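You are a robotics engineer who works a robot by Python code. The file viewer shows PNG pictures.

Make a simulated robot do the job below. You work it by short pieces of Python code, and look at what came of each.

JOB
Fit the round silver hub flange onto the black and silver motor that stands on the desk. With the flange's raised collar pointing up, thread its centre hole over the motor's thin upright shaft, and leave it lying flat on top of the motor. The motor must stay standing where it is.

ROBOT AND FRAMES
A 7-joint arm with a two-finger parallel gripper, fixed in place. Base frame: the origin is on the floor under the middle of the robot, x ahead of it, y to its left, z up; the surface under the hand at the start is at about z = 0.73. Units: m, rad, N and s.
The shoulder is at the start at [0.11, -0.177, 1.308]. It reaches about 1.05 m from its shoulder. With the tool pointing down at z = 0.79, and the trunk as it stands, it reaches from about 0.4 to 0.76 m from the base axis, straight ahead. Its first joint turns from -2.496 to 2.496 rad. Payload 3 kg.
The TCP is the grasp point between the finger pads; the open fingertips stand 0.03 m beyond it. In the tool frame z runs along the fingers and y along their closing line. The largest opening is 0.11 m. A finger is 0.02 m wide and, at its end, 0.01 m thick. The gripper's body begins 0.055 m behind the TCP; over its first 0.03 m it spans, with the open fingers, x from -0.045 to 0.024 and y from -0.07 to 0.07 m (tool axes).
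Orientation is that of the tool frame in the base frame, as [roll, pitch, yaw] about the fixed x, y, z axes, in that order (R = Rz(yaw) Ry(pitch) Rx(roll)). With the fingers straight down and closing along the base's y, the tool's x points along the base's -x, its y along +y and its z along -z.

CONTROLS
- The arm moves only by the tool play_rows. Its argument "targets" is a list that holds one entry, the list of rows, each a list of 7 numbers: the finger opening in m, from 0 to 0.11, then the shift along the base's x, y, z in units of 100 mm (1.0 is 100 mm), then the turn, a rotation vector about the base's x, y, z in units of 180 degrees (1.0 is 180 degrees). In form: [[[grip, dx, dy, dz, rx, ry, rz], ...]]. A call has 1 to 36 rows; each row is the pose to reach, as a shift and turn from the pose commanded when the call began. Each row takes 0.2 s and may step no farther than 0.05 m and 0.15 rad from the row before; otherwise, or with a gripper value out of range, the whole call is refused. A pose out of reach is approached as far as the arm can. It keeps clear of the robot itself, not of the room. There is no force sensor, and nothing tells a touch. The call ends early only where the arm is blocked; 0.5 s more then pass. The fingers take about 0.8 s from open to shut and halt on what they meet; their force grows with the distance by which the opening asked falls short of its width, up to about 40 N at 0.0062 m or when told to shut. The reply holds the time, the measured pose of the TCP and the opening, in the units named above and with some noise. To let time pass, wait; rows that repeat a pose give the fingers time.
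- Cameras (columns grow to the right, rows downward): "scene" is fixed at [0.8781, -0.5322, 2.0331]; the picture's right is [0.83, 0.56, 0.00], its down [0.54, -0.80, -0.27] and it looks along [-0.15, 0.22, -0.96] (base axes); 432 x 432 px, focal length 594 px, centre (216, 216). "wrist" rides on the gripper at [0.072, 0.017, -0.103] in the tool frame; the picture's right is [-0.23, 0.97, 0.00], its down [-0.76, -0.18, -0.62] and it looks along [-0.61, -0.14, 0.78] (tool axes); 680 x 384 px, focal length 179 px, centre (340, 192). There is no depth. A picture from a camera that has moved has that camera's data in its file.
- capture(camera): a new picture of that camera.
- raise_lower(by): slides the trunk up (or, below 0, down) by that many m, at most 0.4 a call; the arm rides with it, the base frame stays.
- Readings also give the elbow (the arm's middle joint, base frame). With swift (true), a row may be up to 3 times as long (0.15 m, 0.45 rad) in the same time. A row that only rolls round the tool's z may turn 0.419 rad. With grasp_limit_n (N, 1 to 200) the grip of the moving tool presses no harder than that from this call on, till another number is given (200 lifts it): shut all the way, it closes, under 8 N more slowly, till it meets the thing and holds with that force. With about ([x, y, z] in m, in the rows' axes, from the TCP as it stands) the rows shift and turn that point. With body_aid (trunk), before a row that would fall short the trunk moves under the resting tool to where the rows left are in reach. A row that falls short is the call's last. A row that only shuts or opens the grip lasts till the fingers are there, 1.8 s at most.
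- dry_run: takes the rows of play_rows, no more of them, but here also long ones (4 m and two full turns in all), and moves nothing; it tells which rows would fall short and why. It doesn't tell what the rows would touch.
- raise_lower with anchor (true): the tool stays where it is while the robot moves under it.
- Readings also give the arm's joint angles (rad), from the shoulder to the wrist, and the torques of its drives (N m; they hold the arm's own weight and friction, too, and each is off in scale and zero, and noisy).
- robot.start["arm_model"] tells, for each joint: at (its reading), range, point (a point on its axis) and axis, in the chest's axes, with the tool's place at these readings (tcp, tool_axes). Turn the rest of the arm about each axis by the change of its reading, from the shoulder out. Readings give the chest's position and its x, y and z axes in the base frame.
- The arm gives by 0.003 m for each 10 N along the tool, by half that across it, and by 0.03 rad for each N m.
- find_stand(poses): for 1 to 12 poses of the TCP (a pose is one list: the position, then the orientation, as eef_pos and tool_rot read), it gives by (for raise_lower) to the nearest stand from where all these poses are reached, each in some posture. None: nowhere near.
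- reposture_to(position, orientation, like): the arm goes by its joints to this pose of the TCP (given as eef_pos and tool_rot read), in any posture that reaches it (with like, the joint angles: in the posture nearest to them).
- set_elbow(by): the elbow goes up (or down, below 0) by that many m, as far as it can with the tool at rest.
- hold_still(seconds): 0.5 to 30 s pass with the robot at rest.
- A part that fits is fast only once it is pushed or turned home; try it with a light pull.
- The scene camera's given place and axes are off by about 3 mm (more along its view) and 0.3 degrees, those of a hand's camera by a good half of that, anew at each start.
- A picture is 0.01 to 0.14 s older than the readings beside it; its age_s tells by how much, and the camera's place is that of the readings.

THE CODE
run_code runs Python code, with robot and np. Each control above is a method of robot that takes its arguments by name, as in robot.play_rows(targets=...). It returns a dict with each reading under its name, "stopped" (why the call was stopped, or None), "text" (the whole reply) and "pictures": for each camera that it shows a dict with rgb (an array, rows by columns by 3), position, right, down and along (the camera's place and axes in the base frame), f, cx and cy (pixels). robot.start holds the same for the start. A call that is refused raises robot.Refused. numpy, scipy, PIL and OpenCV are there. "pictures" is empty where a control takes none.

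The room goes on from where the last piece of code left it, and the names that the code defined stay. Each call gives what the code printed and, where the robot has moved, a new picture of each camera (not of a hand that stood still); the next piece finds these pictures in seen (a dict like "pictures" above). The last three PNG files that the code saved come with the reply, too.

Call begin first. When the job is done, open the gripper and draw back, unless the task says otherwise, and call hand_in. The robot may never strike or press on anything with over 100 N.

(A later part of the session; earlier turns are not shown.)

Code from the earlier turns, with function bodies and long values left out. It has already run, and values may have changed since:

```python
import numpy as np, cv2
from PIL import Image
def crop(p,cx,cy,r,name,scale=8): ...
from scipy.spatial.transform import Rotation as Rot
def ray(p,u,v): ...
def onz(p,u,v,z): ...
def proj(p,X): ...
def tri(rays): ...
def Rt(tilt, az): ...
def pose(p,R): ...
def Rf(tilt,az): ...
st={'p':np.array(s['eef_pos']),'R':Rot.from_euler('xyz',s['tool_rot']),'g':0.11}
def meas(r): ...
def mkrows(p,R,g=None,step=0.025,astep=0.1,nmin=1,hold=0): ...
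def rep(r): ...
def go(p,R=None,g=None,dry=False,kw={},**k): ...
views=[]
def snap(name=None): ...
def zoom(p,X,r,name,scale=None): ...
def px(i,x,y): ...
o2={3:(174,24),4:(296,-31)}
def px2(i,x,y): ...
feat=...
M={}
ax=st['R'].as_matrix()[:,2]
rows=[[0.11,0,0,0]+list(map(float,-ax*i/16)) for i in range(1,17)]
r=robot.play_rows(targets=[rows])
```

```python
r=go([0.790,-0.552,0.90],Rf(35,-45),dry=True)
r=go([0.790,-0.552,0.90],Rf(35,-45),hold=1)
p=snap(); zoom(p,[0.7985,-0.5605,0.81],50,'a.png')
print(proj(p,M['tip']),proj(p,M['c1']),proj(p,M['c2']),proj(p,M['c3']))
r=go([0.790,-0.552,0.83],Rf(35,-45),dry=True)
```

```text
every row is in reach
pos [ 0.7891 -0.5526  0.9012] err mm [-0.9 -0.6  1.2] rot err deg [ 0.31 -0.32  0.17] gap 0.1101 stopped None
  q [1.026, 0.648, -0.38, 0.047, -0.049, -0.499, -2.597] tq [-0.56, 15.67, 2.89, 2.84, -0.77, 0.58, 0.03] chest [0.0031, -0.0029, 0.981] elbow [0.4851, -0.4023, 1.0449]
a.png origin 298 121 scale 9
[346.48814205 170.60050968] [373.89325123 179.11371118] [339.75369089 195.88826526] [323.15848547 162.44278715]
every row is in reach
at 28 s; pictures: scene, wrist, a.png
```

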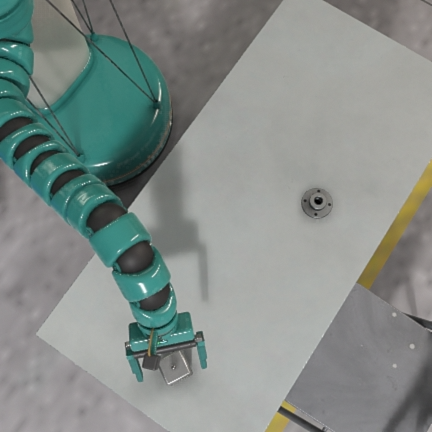

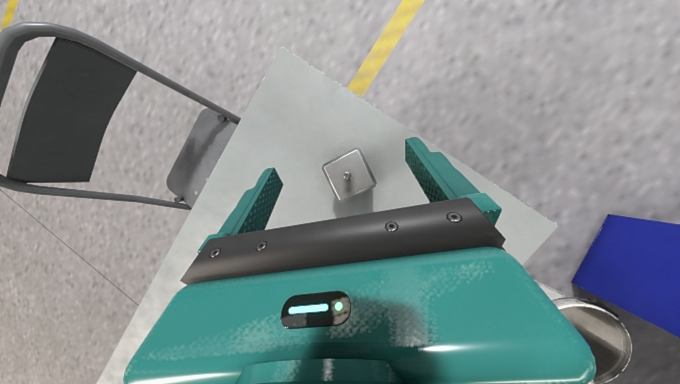

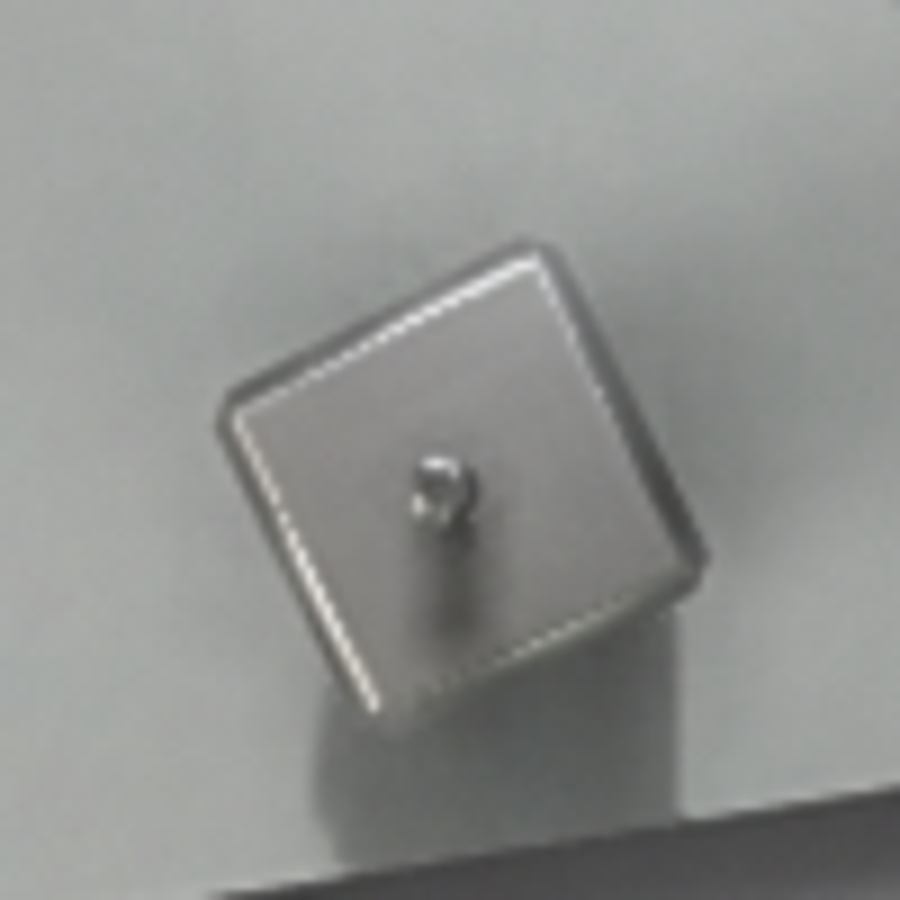

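```python
obs=[] # (view, name, u, v)
fl={'bolt1':[(261,288),(357,270),(352,260)],'bolt2':[(613,312),(702,293),(611,300)],'bolt3':[(263,574),(166,571),(253,571)],'bore':[(437,549),(452,553),(444,506)]}
for k,v in fl.items():
    for i in range(3): obs.append((i,k,*px(i,*v[i])))
for k,v in feat.items():
    if k!='base':
        for i in (3,4): obs.append((i,k,*px2(i,*v[i-3])))
obs+= [(3,'c4',0,0)][:0]+[(4,'c4',*px2(4,325,724))]
for k,(x,y) in {'tip':(438,492),'c1':(683,562),'c2':(381,715),'c3':(233,412),'c4':(534,260)}.items(): obs.append((5,k,298+x/9,121+y/9))
r=go([0.785,-0.547,0.865],Rf(35,-45),hold=1)
p=snap(); zoom(p,[0.7985,-0.5605,0.81],50,'a.png')
r=go([0.82,-0.49,0.89],Rf(35,-45),hold=1)
p=snap(); zoom(p,[0.7985,-0.5605,0.81],50,'b.png')
print(len(views))
```

```text
pos [ 0.7846 -0.547   0.8673] err mm [-0.4  0.   2.3] rot err deg [ 0.17 -0.34  0.16] gap 0.1101 stopped None
  q [1.121, 0.623, -0.45, 0.061, -0.096, -0.492, -2.553] tq [-0.76, 14.38, 2.94, 2.71, -0.69, 0.56, 0.04] chest [0.0029, -0.0035, 0.9805] elbow [0.4771, -0.4048, 1.0143]
a.png origin 294 113 scale 9
pos [ 0.8204 -0.4891  0.8908] err mm [0.4 0.9 0.8] rot err deg [ 0.35 -0.28  0.34] gap 0.1101 stopped None
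  q [0.913, 0.66, -0.38, 0.021, -0.079, -0.483, -2.489] tq [-1.03, 15.66, 3.11, 2.98, -0.91, 0.6, 0.02] chest [0.0031, -0.0033, 0.9805] elbow [0.5098, -0.361, 1.0447]
b.png origin 352 89 scale 9
8
at 30 s; pictures: scene, wrist, a.png, b.png
```

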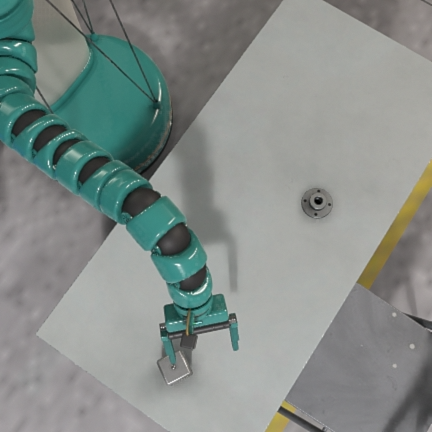

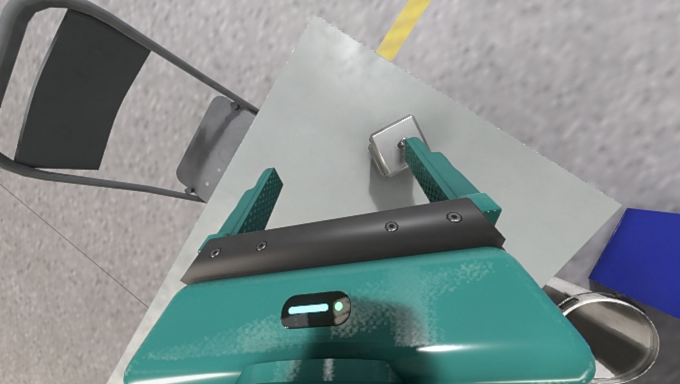

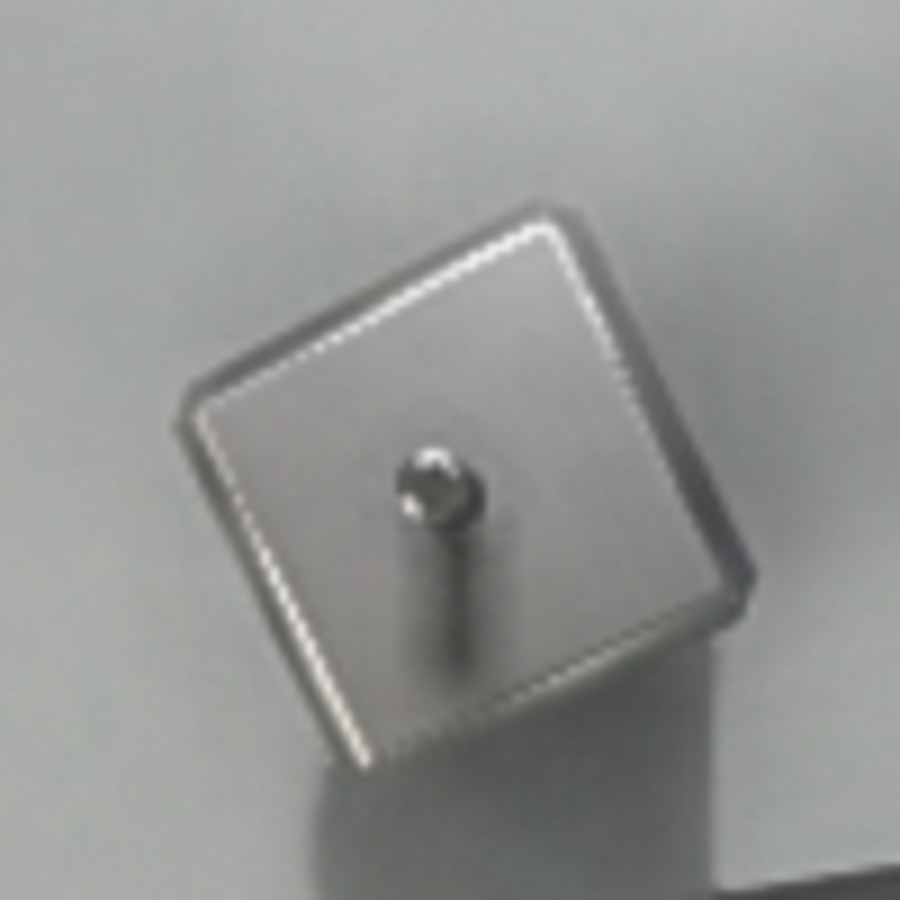

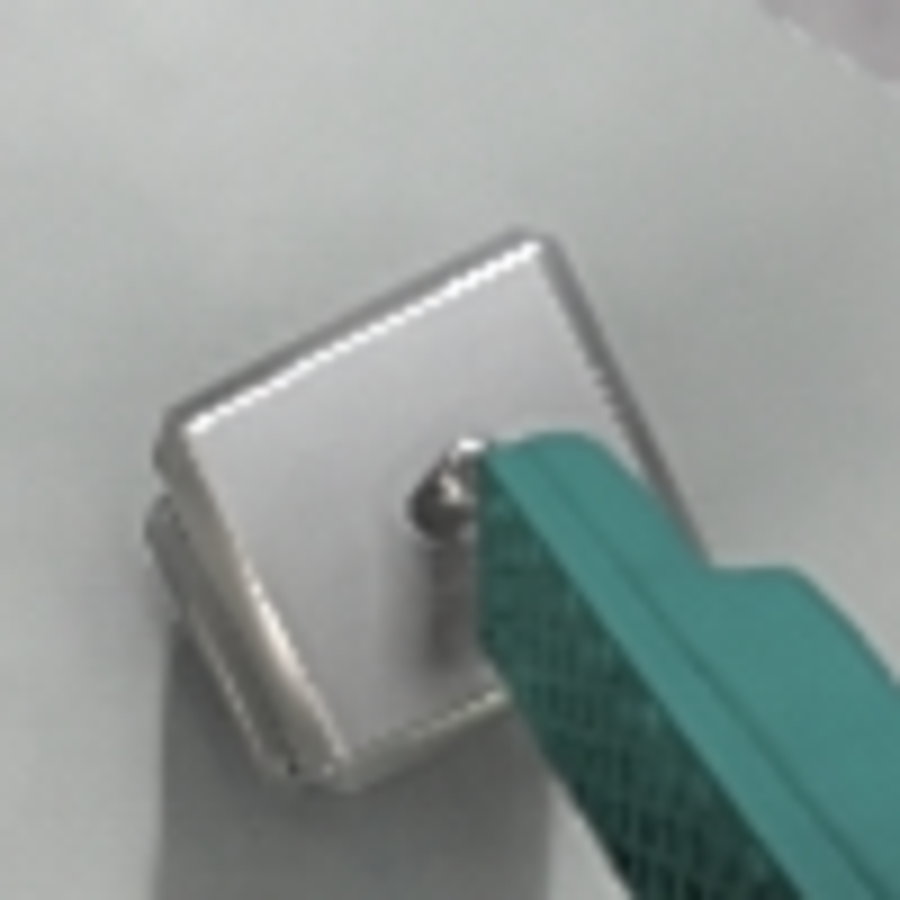

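```python
for k,(x,y) in {'tip':(432,486),'c1':(718,584),'c2':(368,763),'c3':(199,414),'c4':(543,229)}.items(): obs.append((6,k,294+x/9,113+y/9))
for k,(x,y) in {'tip':(470,473),'c2':(352,762),'c3':(193,431),'c4':(535,250)}.items(): obs.append((7,k,352+x/9,89+y/9))
r=go([0.85,-0.30,0.92],Rf(35,-20))
r=go([0.845,-0.078,0.88],Rf(35,0),hold=1)
p=snap(); zoom(p,[0.8575,-0.0785,0.74],50,'a.png')
r=go([0.845,-0.078,0.81],Rf(35,0),hold=1)
p=snap(); zoom(p,[0.8575,-0.0785,0.74],50,'b.png')
print(len(views))
```

```text
pos [ 0.8501 -0.2985  0.9231] err mm [0.1 1.5 3.1] rot err deg [0.2  0.04 0.24] gap 0.1101 stopped None
  q [0.789, 0.628, -0.429, 0.113, -0.023, -0.557, -2.69] tq [-0.49, 13.9, 2.86, 1.98, -0.65, 0.55, 0.05] chest [0.0025, -0.0024, 0.9726] elbow [0.5229, -0.2808, 1.0338]
pos [ 0.8439 -0.076   0.8796] err mm [-1.1  2.  -0.4] rot err deg [0.17 0.22 0.  ] gap 0.1101 stopped None
  q [0.668, 0.628, -0.538, 0.096, 0.016, -0.515, -2.672] tq [-1.11, 11.83, 3.4, 2.46, -0.58, 0.67, 0.04] chest [0.0021, -0.0013, 0.9724] elbow [0.5196, -0.1723, 1.0062]
a.png origin 301 121 scale 9
pos [ 0.8446 -0.077   0.8113] err mm [-0.4  1.   1.3] rot err deg [0.26 0.05 0.07] gap 0.1101 stopped None
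  q [0.754, 0.609, -0.606, 0.063, -0.044, -0.456, -2.632] tq [-0.33, 11.28, 2.8, 2.72, -0.6, 0.75, 0.08] chest [0.002, -0.0013, 0.9724] elbow [0.5173, -0.1763, 0.9754]
b.png origin 297 122 scale 9
10
at 36 s; pictures: scene, wrist, a.png, b.png
```

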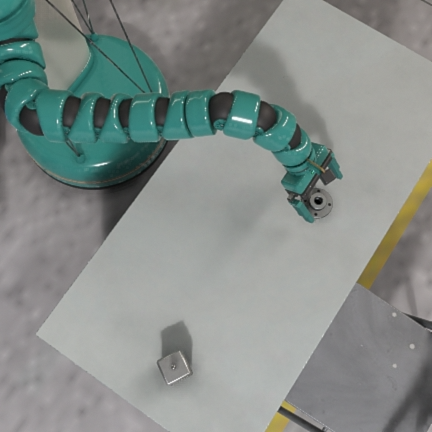

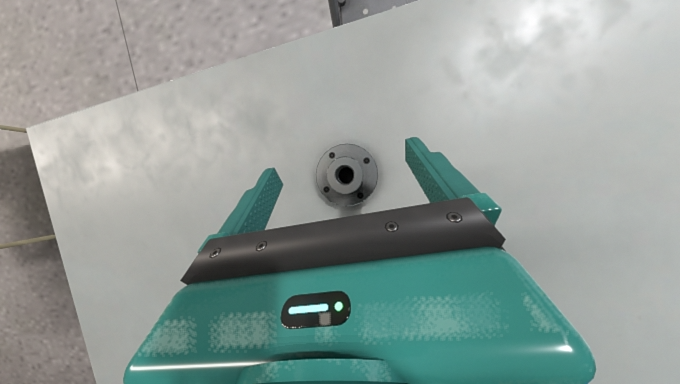

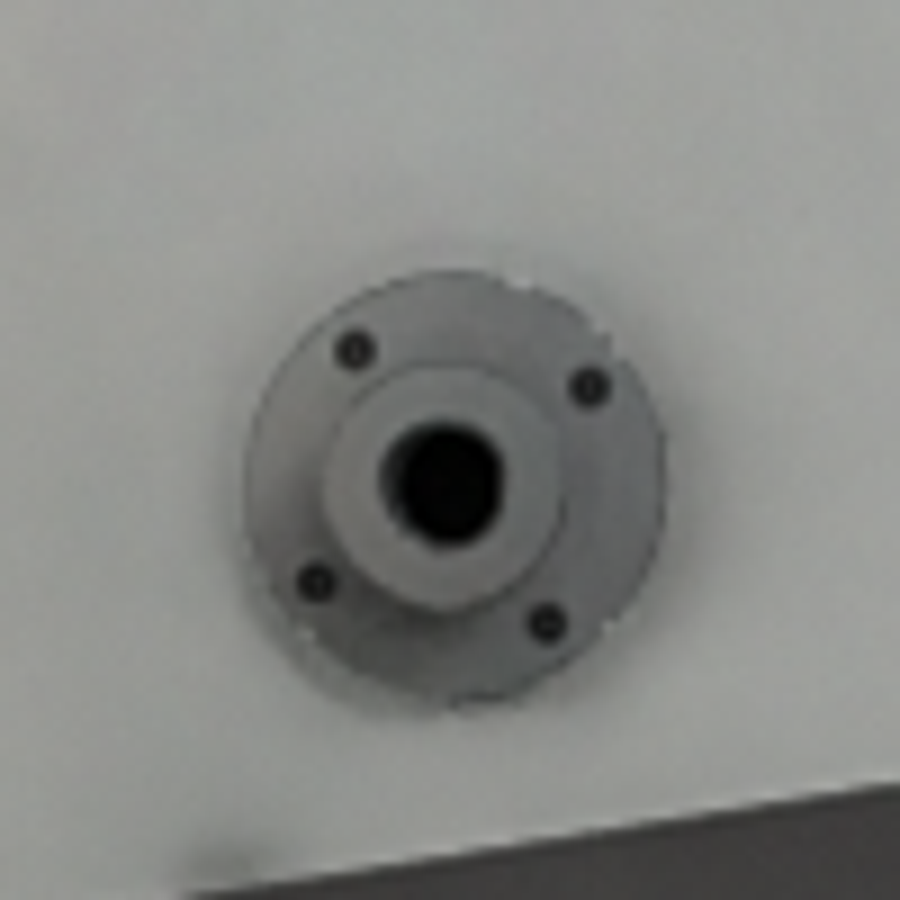

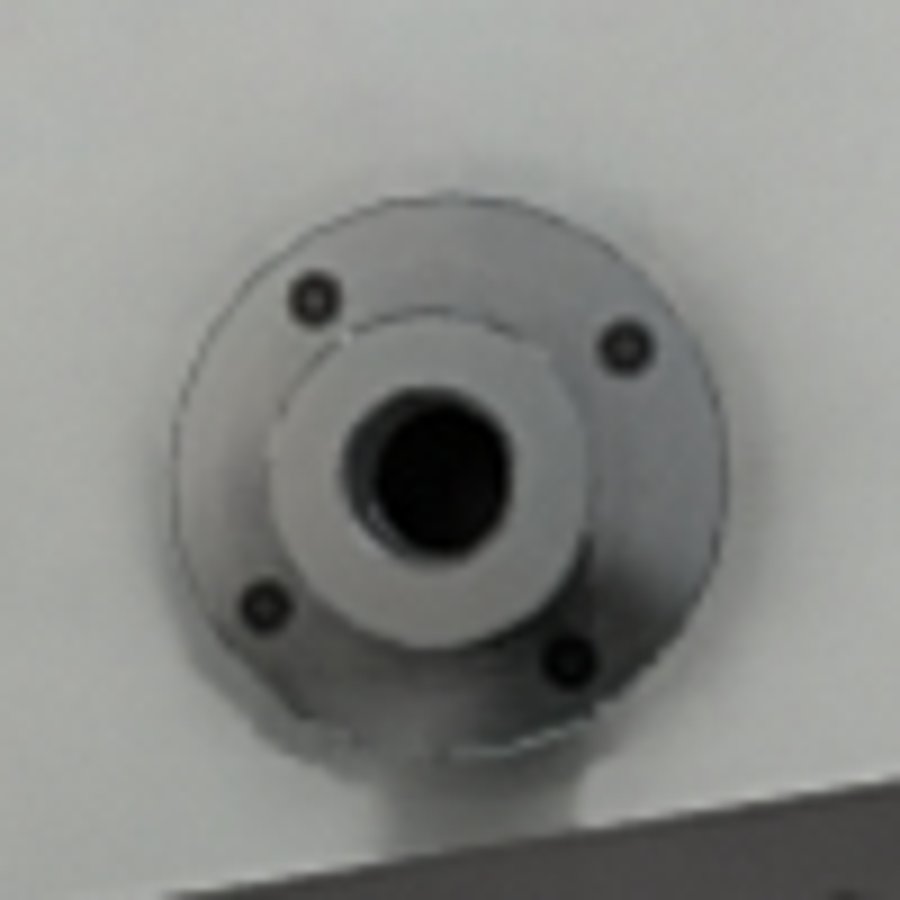

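```python
for k,(x,y) in {'bolt1':(548,623),'bolt2':(316,582),'bolt3':(590,387),'bolt4':(355,350),'bore':(442,485)}.items(): obs.append((8,k,301+x/9,121+y/9))
for k,(x,y) in {'bolt1':(570,661),'bolt2':(266,607),'bolt3':(627,348),'bolt4':(315,298),'bore':(429,476)}.items(): obs.append((9,k,297+x/9,122+y/9))
from scipy.optimize import least_squares
names=sorted({o[1] for o in obs})
def corr(p,c):
    A=np.stack([p['right'],p['down'],p['along']],1)
    A2=A@Rot.from_rotvec(c[3:6]).as_matrix()
    q=dict(p); q['position']=np.array(p['position'])+A@c[:3]; q['right'],q['down'],q['along']=A2.T
    return q
X0=np.array([tri([ray(views[o[0]],o[2],o[3]) for o in obs if o[1]==n])[0] if n!='bolt4' else [0.883,-0.067,0.7355] for n in names])
nv=len(views)
def res(x):
    c=x[:6]; X=x[6:6+3*len(names)].reshape(-1,3); dv=x[6+3*len(names):].reshape(-1,6)
    out=[]
    for i,n,u,v in obs:
        out+=list((proj(corr(views[i],c+dv[i]),X[names.index(n)])-[u,v])/0.4)
    out+=list(c[:3]/0.002)+list(c[3:]/0.004)
    out+=list((dv/np.array([.0003]*3+[.001]*3)).ravel())
    return np.array(out)
sol=least_squares(res,np.r_[np.zeros(6),X0.ravel(),np.zeros(6*nv)],x_scale=0.001)
cal=sol.x[:6]; P=dict(zip(names,sol.x[6:6+3*len(names)].reshape(-1,3)))
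cov=np.linalg.inv(sol.jac.T@sol.jac); sd=np.sqrt(np.diag(cov))
print('cal mm',(cal[:3]*1000).round(2),'deg',np.degrees(cal[3:]).round(2),'cost',sol.cost, (sd[:6]*1000).round(2))
for i,n in enumerate(names): print(n,P[n].round(4),(sd[6+3*i:9+3*i]*1000).round(2))
print(np.abs(sol.fun[:2*len(obs)]*0.4).max(), (sol.fun[:2*len(obs)]*0.4).std())
# fingertip check
r=robot.capture(camera='wrist'); pp,RR=meas(r); p=corr(r['pictures']['wrist'],cal)
im=cv2.resize(np.array(p['rgb']),None,fx=4,fy=4,interpolation=cv2.INTER_CUBIC)
for y in (-0.055,0.055):
  for x in (-0.01,0.01):
    for z in (0.03,0.0):
        u,v=proj(p,pp+RR.apply([x,y,z])); cv2.circle(im,(int(u*4),int(v*4)),3,(255,0,0),-1)
Image.fromarray(im[480:960,880:1900]).save('a.png')
```

```text
cal mm [ 1.18 -0.69 -2.58] deg [ 0.21 -0.28  0.16] cost 21.31474996849544 [0.53 1.17 1.3  2.58 2.46 2.37]
bolt1 [ 0.8294 -0.0888  0.735 ] [0.99 0.3  1.57]
bolt2 [ 0.8435 -0.0512  0.7351] [1.01 0.36 1.58]
bolt3 [ 0.8669 -0.1032  0.735 ] [1.04 0.28 1.59]
bolt4 [ 0.8794 -0.0669  0.7469] [ 2.44  2.09 14.54]
bore [ 0.8551 -0.0768  0.7505] [1.02 0.28 1.55]
c1 [ 0.7643 -0.5671  0.8041] [0.81 0.69 1.62]
c2 [ 0.7868 -0.5257  0.8049] [0.83 0.62 1.58]
c3 [ 0.8281 -0.5489  0.8043] [0.89 0.65 1.6 ]
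c4 [ 0.8048 -0.5898  0.8045] [0.85 0.73 1.66]
tip [ 0.796  -0.5576  0.8266] [0.83 0.65 1.56]
0.734872051608761 0.21066747960963056
Traceback (most recent call last):
  File "code19", line 28, in <module>
    r=robot.capture(camera='wrist'); pp,RR=meas(r); p=corr(r['pictures']['wrist'],cal)
                                           ~~~~^^^
  File "code6", line 3, in meas
    def meas(r): return np.array(r['eef_pos']),Rot.from_euler('xyz',r['tool_rot'])
                                 ~^^^^^^^^^^^
KeyError: 'eef_pos'
at 36 s; pictures: none, as the robot has not moved
```

```python
def state():
    r=robot.hold_still(seconds=0.5); pp,RR=meas(r)
    p=robot.capture(camera='wrist')['pictures']['wrist']
    return pp,RR,corr(p,cal),r
pp,RR,p,r=state()
im=cv2.resize(np.array(p['rgb']),None,fx=4,fy=4,interpolation=cv2.INTER_CUBIC)
for y in (-0.055,0.055):
  for x in (-0.01,0.01):
    for z in (0.03,0.0):
        u,v=proj(p,pp+RR.apply([x,y,z])); cv2.circle(im,(int(u*4),int(v*4)),3,(255,0,0),-1)
Image.fromarray(im[480:960,880:1900]).save('a.png')
def circ(c,rad,n=90):
    a=np.linspace(0,2*np.pi,n); return np.asarray(c)+np.stack([rad*np.cos(a),rad*np.sin(a),0*a],1)
def overlay(p,X,r,name,curves,scale=None):
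    u,v=proj(p,X); u=int(round(u));v=int(round(v)); scale=scale or max(1,int(450/r))
    im=np.array(Image.fromarray(np.asarray(p['rgb'])).crop((u-r,v-r,u+r,v+r)).resize((2*r*scale,2*r*scale),Image.BICUBIC))
    for c,col in curves:
        for a in (proj(p,c)-[u-r,v-r])*scale: cv2.circle(im,(int(a[0]),int(a[1])),1,col,-1)
    Image.fromarray(im).save(name); print(name,'origin',u-r,v-r,'scale',scale)
fc=np.array([0.8552,-0.077,0])
cv=[(circ(fc+[0,0,.735],.0352),(255,0,0)),(circ(fc+[0,0,.7505],.02),(255,0,0)),(circ(fc+[0,0,.7505],.01),(255,0,0)),(circ(fc+[0,0,.727],.0352),(0,255,0)),(circ(fc+[0,0,.735],.02),(0,255,255))]
overlay(corr(views[1],cal),fc+[0,0,.735],60,'b.png',cv)
overlay(p,fc+[0,0,.735],45,'c.png',cv+[(circ(fc+[0,0,.727],.01),(0,255,0))])
```

```text
b.png origin 371 35 scale 7
c.png origin 302 131 scale 10
at 36 s; pictures: scene, wrist, a.png, b.png, c.png
```

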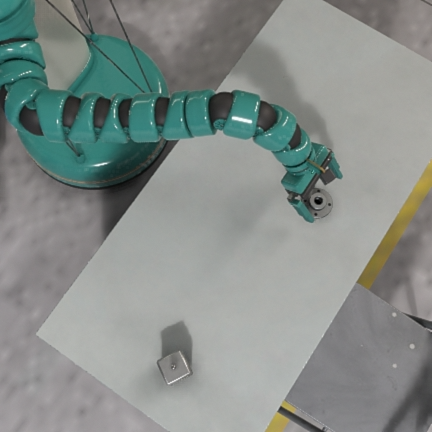

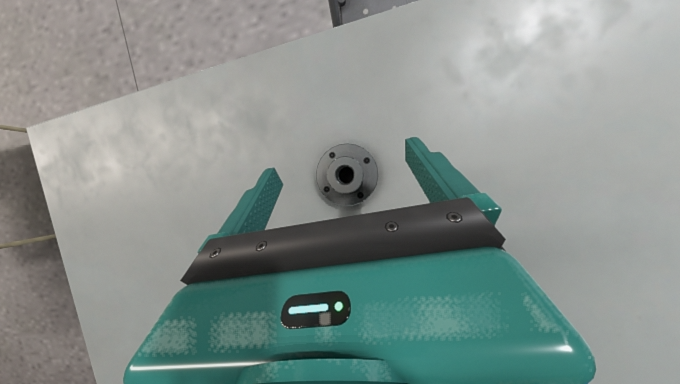

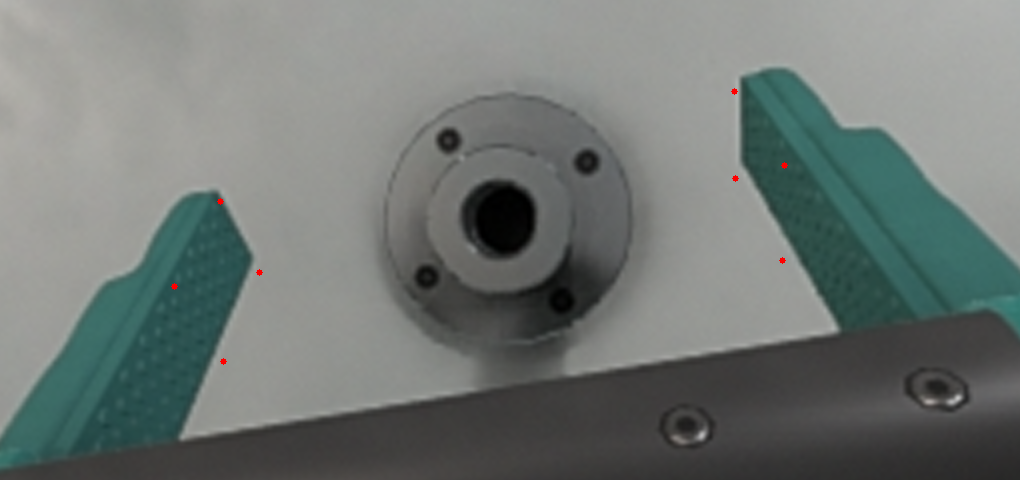

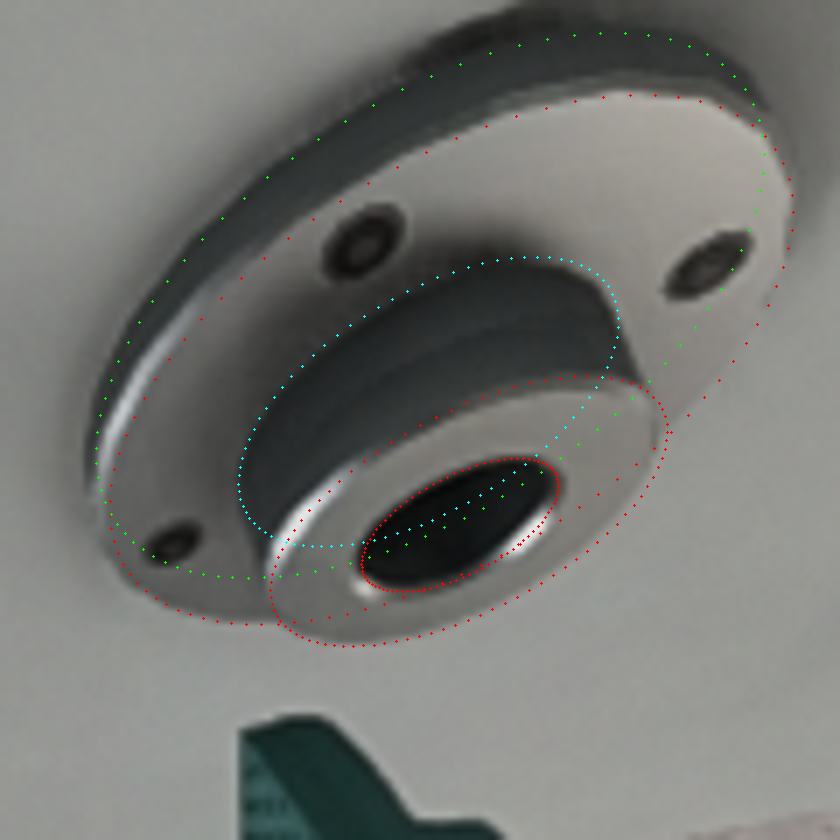

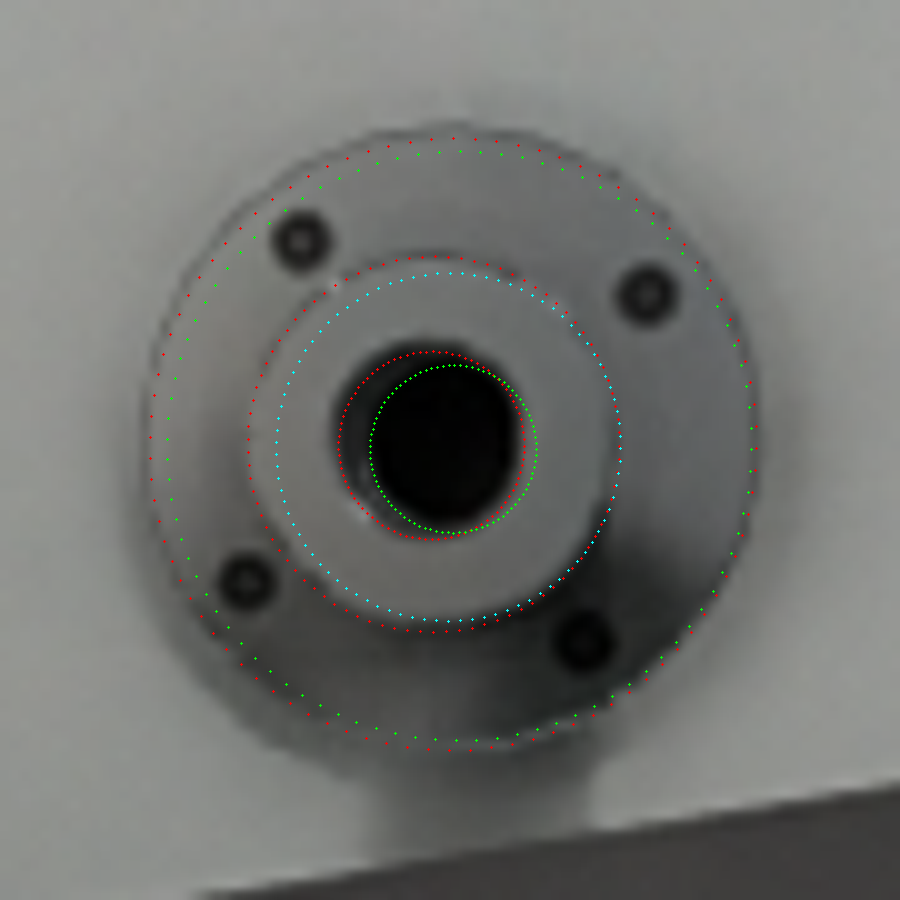

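```python
for nm,cc in (('cal',p),('raw',robot.capture(camera='wrist')['pictures']['wrist'])):
  for yy in (0.055,0.056,0.057):
    out=[]
    for (x,y),sg in (((218,192),-1),((253,257),-1),((742,78),1),((742,162),1)):
        o,d=ray(cc,(880+x)/4,(480+y)/4); o=RR.inv().apply(o-pp); d=RR.inv().apply(d)
        X=o+d*(sg*yy-o[1])/d[1]; out.append((X*1000).round(1))
    print(nm,yy,*out)
```

```text
cal 0.055 [ 12.  -55.   30.9] [ -6.  -55.   30.9] [15.  55.  24.4] [-3.4 55.  25.2]
cal 0.056 [ 11.1 -56.   32.7] [ -7.1 -56.   32.7] [13.3 56.  28.1] [-5.7 56.  28.9]
cal 0.057 [ 10.3 -57.   34.5] [ -8.3 -57.   34.5] [11.5 57.  31.8] [-8.  57.  32.6]
raw 0.055 [ 10.3 -55.   30.2] [ -7.6 -55.   30.4] [10.9 55.  29.9] [-7.9 55.  30.2]
raw 0.056 [  9.4 -56.   32.1] [ -8.7 -56.   32.2] [ 9.1 56.  33.5] [-10.2  56.   33.9]
raw 0.057 [  8.5 -57.   33.9] [ -9.9 -57.   34. ] [ 7.4 57.  37.2] [-12.5  57.   37.5]
at 36 s; pictures: none, as the robot has not moved
```

```python
praw=robot.capture(camera='wrist')['pictures']['wrist']
fobs=[((218,192),(1,-1)),((253,257),(-1,-1)),((742,78),(1,1)),((742,162),(-1,1))]
def res2(x):
    out=list(res(x[:-3])); w,yy,zz=x[-3:]
    q=corr(praw,x[:6])
    for (a,b),(sx,sy) in fobs:
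        out+=list((proj(q,pp+RR.apply([sx*w,sy*yy,zz]))-[(880+a)/4,(480+b)/4])/0.5)
    out+=[(w-0.0095)/0.001,(yy-0.055)/0.0005,(zz-0.03)/0.001]
    return np.array(out)
sol2=least_squares(res2,np.r_[sol.x,0.0095,0.055,0.03],x_scale=0.001)
cal=sol2.x[:6]; P=dict(zip(names,sol2.x[6:6+3*len(names)].reshape(-1,3)))
print('cal mm',(cal[:3]*1000).round(2),'deg',np.degrees(cal[3:]).round(2),'cost',sol2.cost,sol2.x[-3:])
for n in names: print(n,P[n].round(4))
print(sol2.fun[-11:].round(1))
Rg=Rf(35,0)
for c in ([.01,0,.03],[-.01,0,.03],[-.045,0,-.055]): print(c,Rg.apply(c).round(4))
```

```text
cal mm [ 1.14  2.09 -4.29] deg [ 0.4  -0.23  0.13] cost 37.52104807423197 [0.00952222 0.0569271  0.03131961]
bolt1 [ 0.8277 -0.089   0.7383]
bolt2 [ 0.8417 -0.0514  0.7383]
bolt3 [ 0.865  -0.1032  0.7382]
bolt4 [ 0.8775 -0.067   0.7489]
bore [ 0.8532 -0.077   0.7538]
c1 [ 0.7629 -0.5658  0.8075]
c2 [ 0.7853 -0.5246  0.8082]
c3 [ 0.8263 -0.5477  0.8075]
c4 [ 0.8033 -0.5883  0.8077]
tip [ 0.7944 -0.5563  0.83  ]
[ 0.1  0.5  0.5  1.5 -1.7  1.  -1.1  0.2  0.   3.9  1.3]
[0.01, 0, 0.03] [ 0.0254  0.     -0.0188]
[-0.01, 0, 0.03] [ 0.009   0.     -0.0303]
[-0.045, 0, -0.055] [-0.0684 -0.      0.0192]
at 36 s; pictures: none, as the robot has not moved
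```

```python
go([0.845,-0.14,0.83],hold=1)
fv=[]
ims=[]
for g in (0.11,0.056,0.02):
    go(st['p'],g=g,hold=3)
    r=robot.hold_still(seconds=0.5); a,b=meas(r)
    cs=[robot.capture(camera='wrist')['pictures']['wrist'] for _ in range(4)]
    q=cs[0]; avg=np.mean([np.asarray(c['rgb'],float) for c in cs],0).astype(np.uint8)
    fv.append((a,b,q,r['finger_gap']))
    Image.fromarray(avg[125:205,255:435]).resize((1440,640),Image.BICUBIC).save('f%d.png'%len(fv))
print([f[3] for f in fv])
```

```text
pos [ 0.8459 -0.1385  0.832 ] err mm [0.9 1.5 2. ] rot err deg [0.26 0.05 0.18] gap 0.1101 stopped None
  q [0.864, 0.599, -0.606, 0.091, -0.01, -0.48, -2.742] tq [-1.01, 10.82, 3.16, 2.85, -0.66, 0.62, 0.1] chest [0.002, -0.0014, 0.9724] elbow [0.5154, -0.2235, 0.977]
pos [ 0.8459 -0.1386  0.8319] err mm [0.9 1.4 1.9] rot err deg [0.26 0.05 0.07] gap 0.1101 stopped None
  q [0.864, 0.599, -0.606, 0.089, -0.01, -0.48, -2.742] tq [-0.7, 10.8, 2.66, 2.72, -0.59, 0.67, 0.06] chest [0.002, -0.0015, 0.9724] elbow [0.5154, -0.2235, 0.977]
pos [ 0.8458 -0.1387  0.8317] err mm [0.8 1.3 1.7] rot err deg [0.22 0.05 0.15] gap 0.0559 stopped None
  q [0.866, 0.6, -0.607, 0.089, -0.012, -0.48, -2.742] tq [-0.69, 10.85, 2.82, 2.49, -0.58, 0.63, 0.08] chest [0.002, -0.0015, 0.9724] elbow [0.5154, -0.2235, 0.977]
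pos [ 0.8461 -0.1387  0.8316] err mm [1.1 1.3 1.6] rot err deg [0.17 0.16 0.  ] gap 0.0204 stopped None
  q [0.862, 0.6, -0.606, 0.089, -0.01, -0.48, -2.742] tq [-0.7, 10.9, 2.74, 2.83, -0.57, 0.7, 0.06] chest [0.002, -0.0015, 0.9724] elbow [0.5108, -0.22, 0.9771]
[0.1101, 0.0559, 0.0204]
at 43 s; pictures: scene, wrist, f1.png, f2.png, f3.png
```

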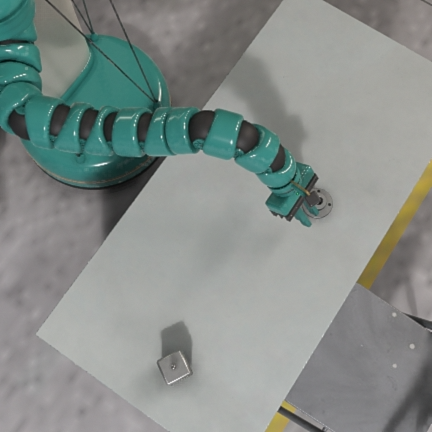

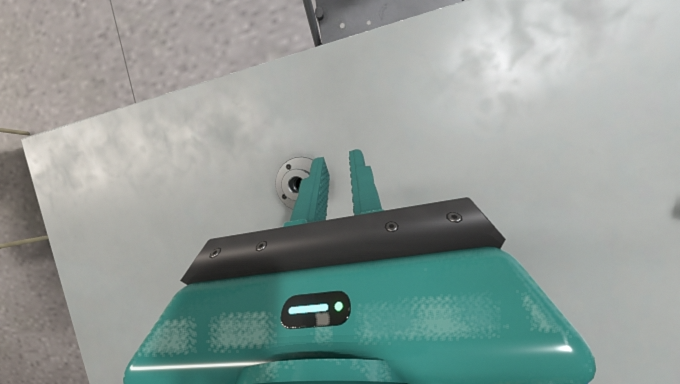

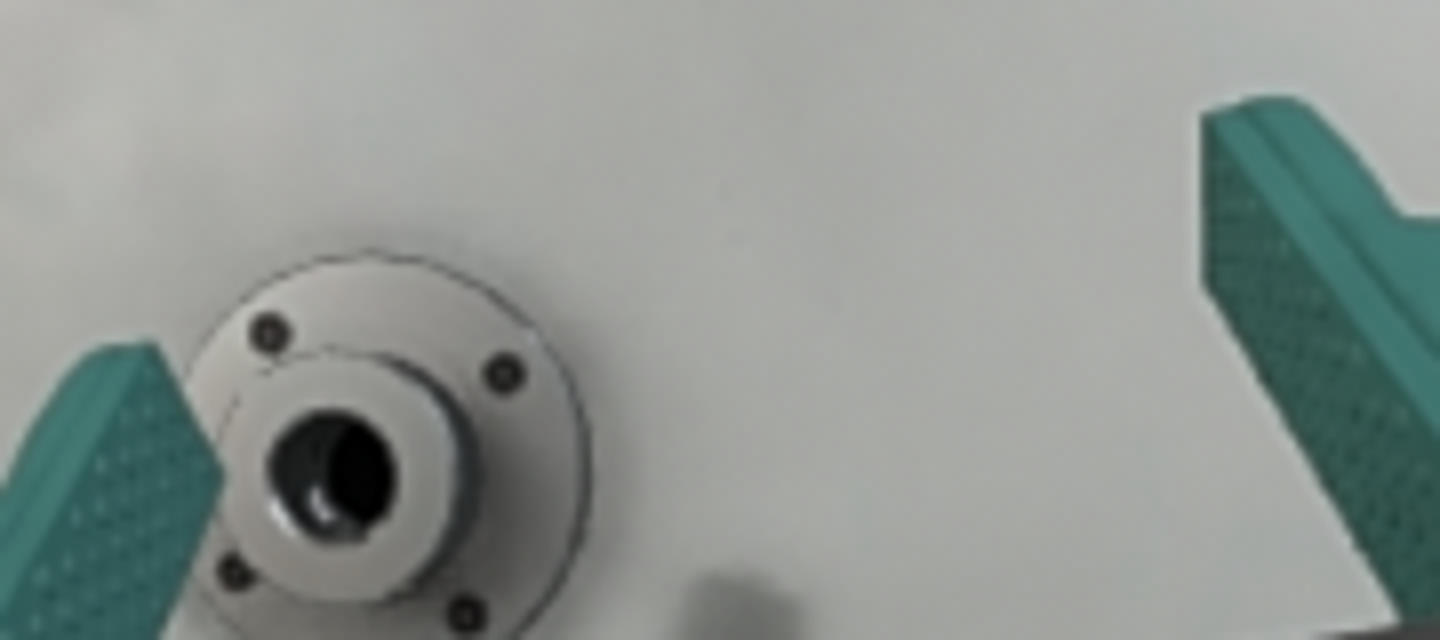

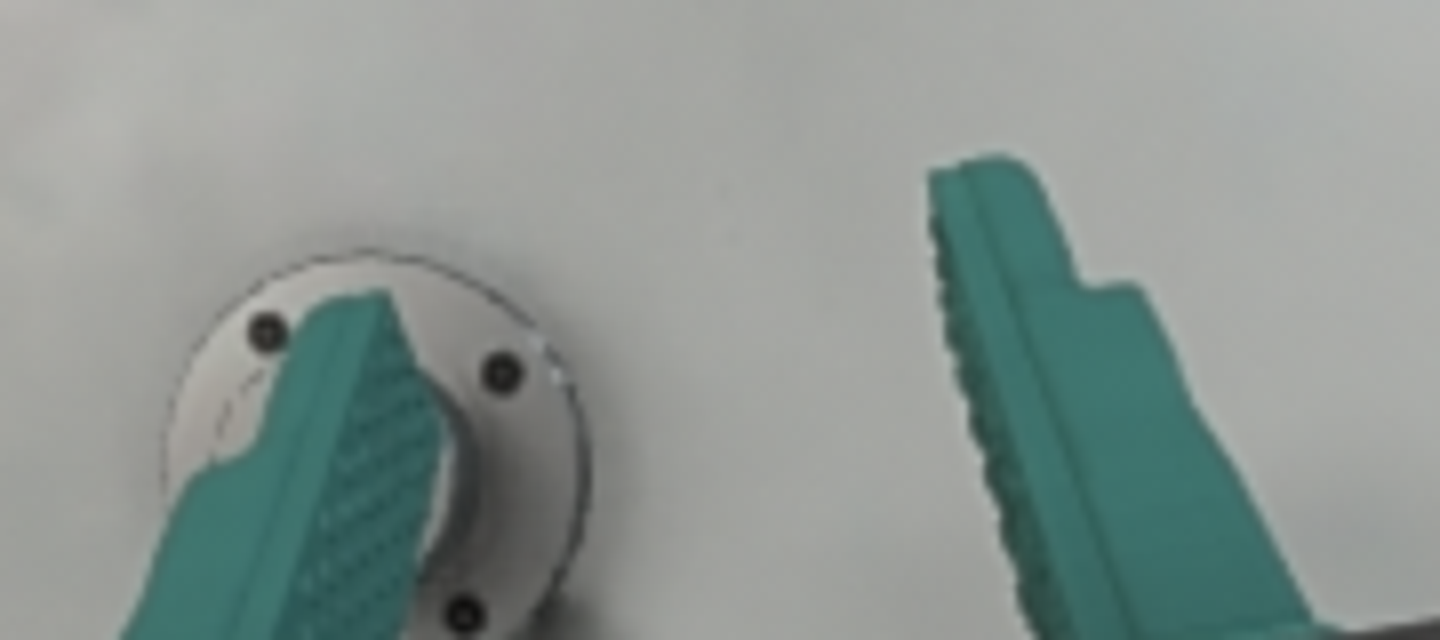

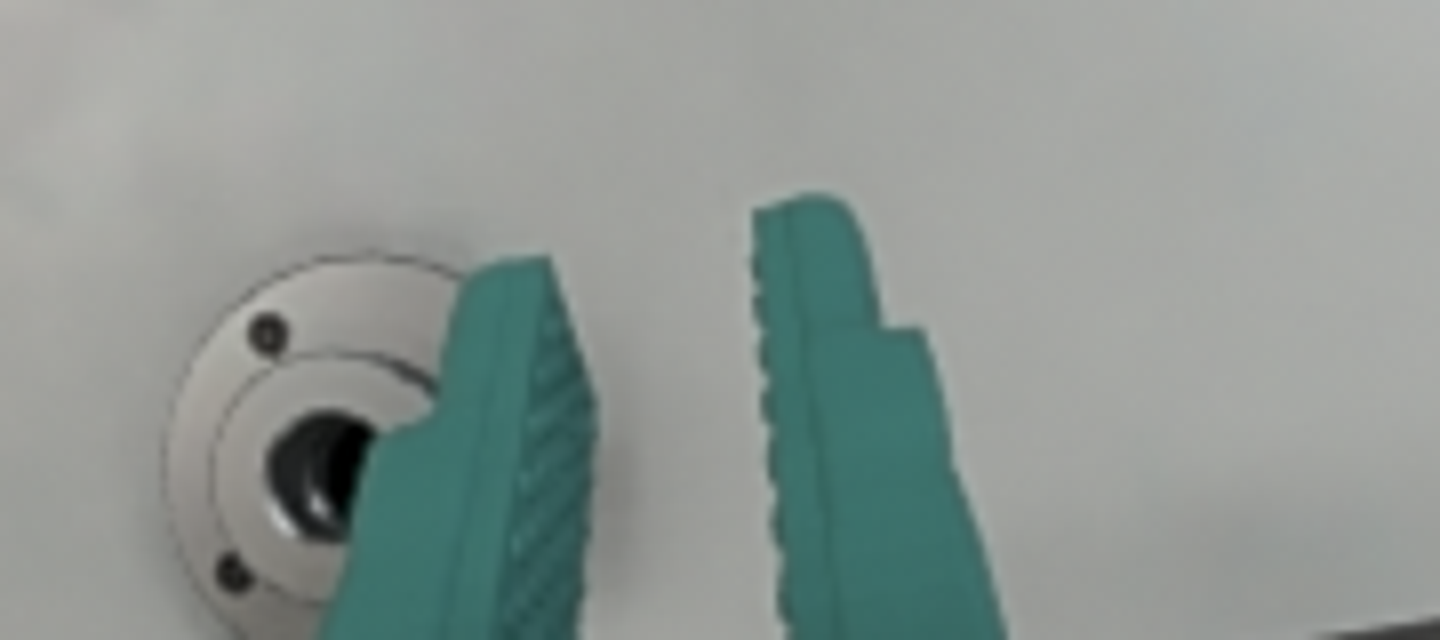

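```python
fo=[(0,(153,340),(1,-1)),(0,(224,470),(-1,-1)),(0,(1201,116),(1,1)),(0,(1203,283),(-1,1)),
    (1,(387,289),(1,-1)),(1,(446,425),(-1,-1)),(1,(927,173),(1,1)),
    (2,(549,254),(1,-1)),(2,(597,400),(-1,-1)),(2,(751,210),(1,1))]
views.append(fv[0][2]); nv=len(views)
for k,(x,y) in {'bolt1':(467,613),'bolt2':(235,572),'bolt3':(504,373),'bolt4':(270,333),'bore':(332,476)}.items(): obs.append((nv-1,k,255+x/8,125+y/8))
def res3(x):
    out=list(res(x[:-3])); w,dy,zz=x[-3:]
    for i,(a,b),(sx,sy) in fo:
        tp,tR,q,g=fv[i]
        out+=list((proj(corr(q,x[:6]),tp+tR.apply([sx*w,sy*(g/2+dy),zz]))-[255+a/8,125+b/8])/0.4)
    out+=[(w-0.0095)/0.002,dy/0.003,(zz-0.03)/0.001]
    return np.array(out)
sol3=least_squares(res3,np.r_[sol.x,np.zeros(6),0.0095,0.0,0.03],x_scale=0.001)
cal=sol3.x[:6]; P=dict(zip(names,sol3.x[6:6+3*len(names)].reshape(-1,3)))
print('cal mm',(cal[:3]*1000).round(2),'deg',np.degrees(cal[3:]).round(2),'cost',sol3.cost,sol3.x[-3:])
for n in names: print(n,P[n].round(4))
print(sol3.fun[-23:].round(1))
```

```text
cal mm [ 0.3  -1.66 -1.98] deg [ 0.14 -0.04  0.15] cost 41.314193946343444 [0.00911597 0.00032181 0.02960959]
bolt1 [ 0.8297 -0.0888  0.7343]
bolt2 [ 0.8436 -0.0511  0.7344]
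bolt3 [ 0.867  -0.103   0.7345]
bolt4 [ 0.881  -0.0654  0.7358]
bore [ 0.8553 -0.0767  0.7497]
c1 [ 0.7648 -0.5677  0.8029]
c2 [ 0.7872 -0.5261  0.8037]
c3 [ 0.8286 -0.5493  0.8031]
c4 [ 0.8054 -0.5903  0.8034]
tip [ 0.7965 -0.5581  0.8254]
[-0.6  0.  -0.5  1.   0.  -1.2 -0.1 -2.3  0.   0.4 -0.5  1.5 -1.6  0.1
  0.2  0.  -0.2 -0.5 -0.7  0.3 -0.2  0.1 -0.4]
at 43 s; pictures: none, as the robot has not moved
```

```python
def fine(p,R=None,tol=0.0006,n=3):
    # correct the commanded pose by the measured error
    p=np.asarray(p,float); R=st['R'] if R is None else R
    for i in range(n):
        r=robot.hold_still(seconds=0.5); a,b=meas(r)
        e=p-a; er=(R*b.inv()).as_rotvec()
        if np.linalg.norm(e)<tol and np.linalg.norm(er)<0.006: break
        row=[st['g']]+list(map(float,e*10))+list(map(float,er/np.pi))
        r=robot.play_rows(targets=[[row,row]])
    st['p']=p; st['R']=R
    r=robot.hold_still(seconds=0.5); rep(r); return r
go([0.8448,-0.077,0.82],g=0.06,hold=2)
go([0.8448,-0.077,0.767],dry=True)
go([0.8448,-0.077,0.779],step=0.01,hold=1)
fine([0.8448,-0.077,0.779])
pp,RR,p,r=state()
fc=np.array([0.8553,-0.077,0])
cv=[(circ(fc+[0,0,.7344],.0352),(255,0,0)),(circ(fc+[0,0,.7498],.02),(255,0,0)),(circ(fc+[0,0,.7498],.01),(255,0,0))]
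overlay(p,fc+[0,0,.74],60,'a.png',cv)
```

```text
pos [ 0.8448 -0.0773  0.8217] err mm [ 0.  -0.3  1.7] rot err deg [0.31 0.16 0.1 ] gap 0.0602 stopped None
  q [0.744, 0.616, -0.597, 0.065, -0.021, -0.463, -2.634] tq [-0.81, 11.26, 3.32, 2.58, -0.59, 0.67, 0.02] chest [0.002, -0.0014, 0.9724] elbow [0.5176, -0.1757, 0.9831]
every row is in reach
pos [ 0.8452 -0.0758  0.7794] err mm [0.4 1.2 0.4] rot err deg [0.26 0.28 0.07] gap 0.0602 stopped None
  q [0.778, 0.611, -0.627, 0.037, -0.047, -0.421, -2.604] tq [-0.48, 10.45, 3.53, 2.27, -0.66, 0.64, 0.04] chest [0.002, -0.0013, 0.9724] elbow [0.5144, -0.1756, 0.9614]
pos [ 0.8439 -0.0794  0.7804] err mm [-0.9 -2.4  1.4] rot err deg [ 0.21 -0.35 -0.48] gap 0.0602 stopped None
  q [0.798, 0.613, -0.639, 0.035, -0.052, -0.415, -2.59] tq [-0.76, 10.29, 3.5, 2.67, -0.69, 0.63, 0.08] chest [0.002, -0.0013, 0.9724] elbow [0.5114, -0.1783, 0.9602]
a.png origin 280 113 scale 7
at 50 s; pictures: scene, wrist, a.png
```

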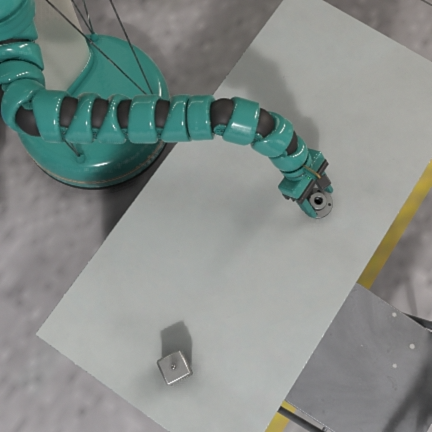

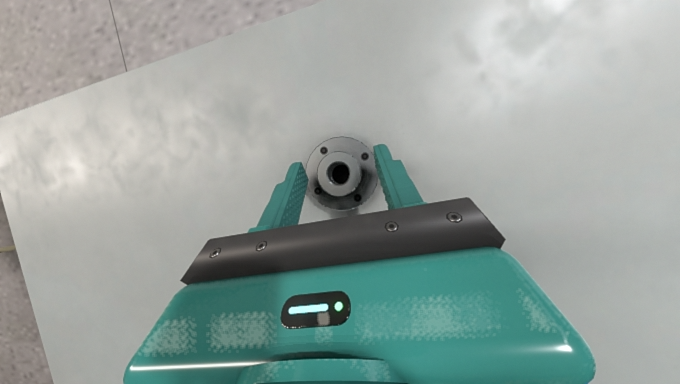

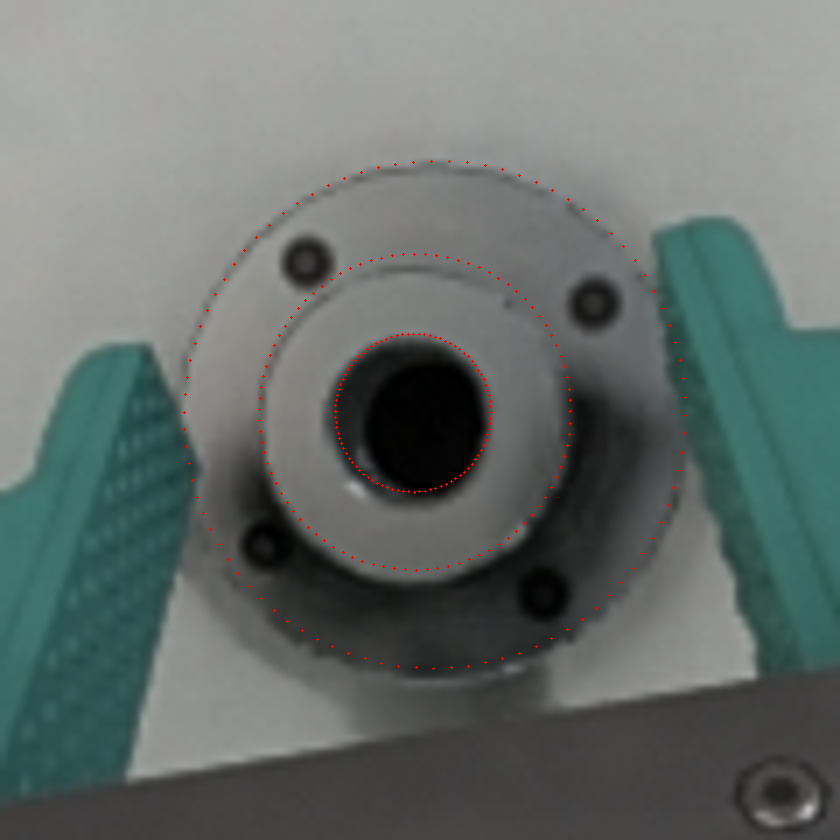

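```python
go([0.8448,-0.077,0.87],hold=1)
r=robot.raise_lower(by=-0.06); st['p']=st['p']+[0,0,-0.06]; rep(r); print(r['text'])
go([0.8448,-0.077,0.785],step=0.01,hold=1)
```

```text
pos [ 0.8434 -0.0786  0.872 ] err mm [-1.4 -1.6  2. ] rot err deg [ 0.21 -0.35 -0.48] gap 0.0602 stopped None
  q [0.707, 0.634, -0.56, 0.086, 0.026, -0.499, -2.651] tq [-0.6, 11.98, 3.69, 2.93, -0.71, 0.61, 0.12] chest [0.0021, -0.0013, 0.9724] elbow [0.5164, -0.176, 1.0084]
pos [ 0.8438 -0.08    0.8121] err mm [-1.  -3.   2.1] rot err deg [ 0.21 -0.35 -0.48] gap 0.0602 stopped None
  q [0.707, 0.639, -0.56, 0.082, 0.038, -0.496, -2.648] tq [-0.24, 11.49, 3.7, 2.22, -0.77, 0.59, 0.09] chest [0.0015, 0.0, 0.9128] elbow [0.5168, -0.1767, 0.9474]
time_s: 53.0
eef_pos: [0.8438, -0.08, 0.8121]
tool_rot: [-3.137, -0.617, -0.011]
finger_gap: 0.0602
joint angles: [0.707, 0.639, -0.56, 0.082, 0.038, -0.496, -2.648]
joint torques: [-0.24, 11.49, 3.7, 2.22, -0.77, 0.59, 0.09]
elbow: [0.5168, -0.1767, 0.9474]
trunk travel left (down, up): [-0.305, 0.585]
chest position: [0.0015, 0.0, 0.9128]
chest axes: [[1.0, 0.0, -0.0022], [0.0, 1.0, 0.0014], [0.0022, -0.0014, 1.0]]
pos [ 0.8435 -0.0788  0.7879] err mm [-1.3 -1.8  2.9] rot err deg [ 0.21 -0.41 -0.48] gap 0.0602 stopped None
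  q [0.71, 0.63, -0.565, 0.087, 0.014, -0.497, -2.648] tq [-0.2, 11.7, 3.68, 2.45, -0.76, 0.59, 0.1] chest [0.0024, -0.0015, 0.8926] elbow [0.518, -0.1764, 0.9253]
at 54 s; pictures: scene, wrist
```

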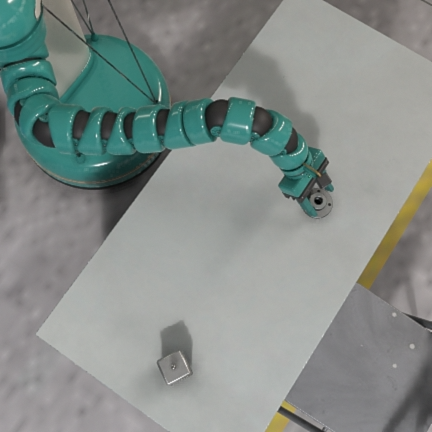

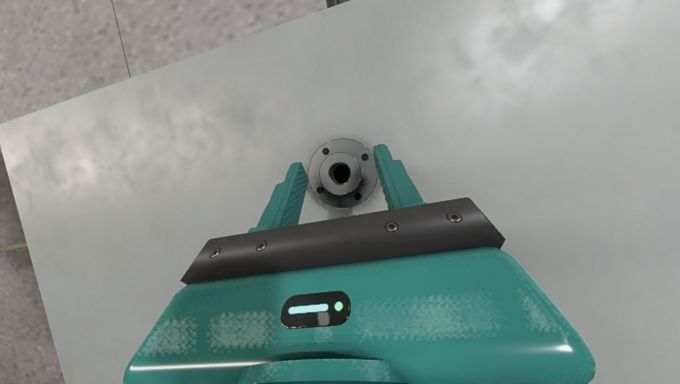

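```python
def nudge(dp=(0,0,0),dr=(0,0,0),n=2,hold=1):
    # change the command without changing the bookkept target
    dp=np.array(dp,float); dr=np.radians(dr)
    rows=[[st['g']]+list(map(float,dp*10*i/n))+list(map(float,dr/np.pi*i/n)) for i in range(1,n+1)]
    r=robot.play_rows(targets=[rows+[rows[-1]]*hold]); rep(r); return r
nudge([0.001,0.0015,-0.002],[-0.15,0.35,0.45])
go([0.8448,-0.077,0.774],step=0.004,hold=1)
pp,RR,p,r=state(); rep(r)
overlay(p,fc+[0,0,.74],60,'a.png',cv)
```

```text
pos [ 0.8457 -0.0782  0.7853] err mm [ 0.9 -1.2  0.3] rot err deg [-0.22 -0.07  0.14] gap 0.0602 stopped None
  q [0.703, 0.632, -0.562, 0.082, 0.017, -0.494, -2.658] tq [-0.47, 9.93, 4.28, 3.19, -0.67, 0.51, 0.04] chest [0.0023, -0.0014, 0.8925] elbow [0.5201, -0.173, 0.9266]
pos [ 0.8451 -0.0787  0.7735] err mm [ 0.3 -1.7 -0.5] rot err deg [-0.36 -0.12  0.04] gap 0.0602 stopped None
  q [0.719, 0.63, -0.574, 0.077, 0.007, -0.485, -2.651] tq [-0.53, 12.1, 3.75, 3.06, -0.75, 0.6, 0.11] chest [0.0024, -0.0015, 0.8925] elbow [0.5166, -0.1744, 0.9187]
pos [ 0.8451 -0.0783  0.7739] err mm [ 0.3 -1.3 -0.1] rot err deg [-0.36 -0.12  0.04] gap 0.0602 stopped None
  q [0.719, 0.63, -0.574, 0.077, 0.009, -0.485, -2.651] tq [-0.83, 11.41, 3.88, 2.49, -0.68, 0.65, 0.09] chest [0.0023, -0.0015, 0.8925] elbow [0.5166, -0.1744, 0.9187]
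a.png origin 280 115 scale 7
at 56 s; pictures: scene, wrist, a.png
```

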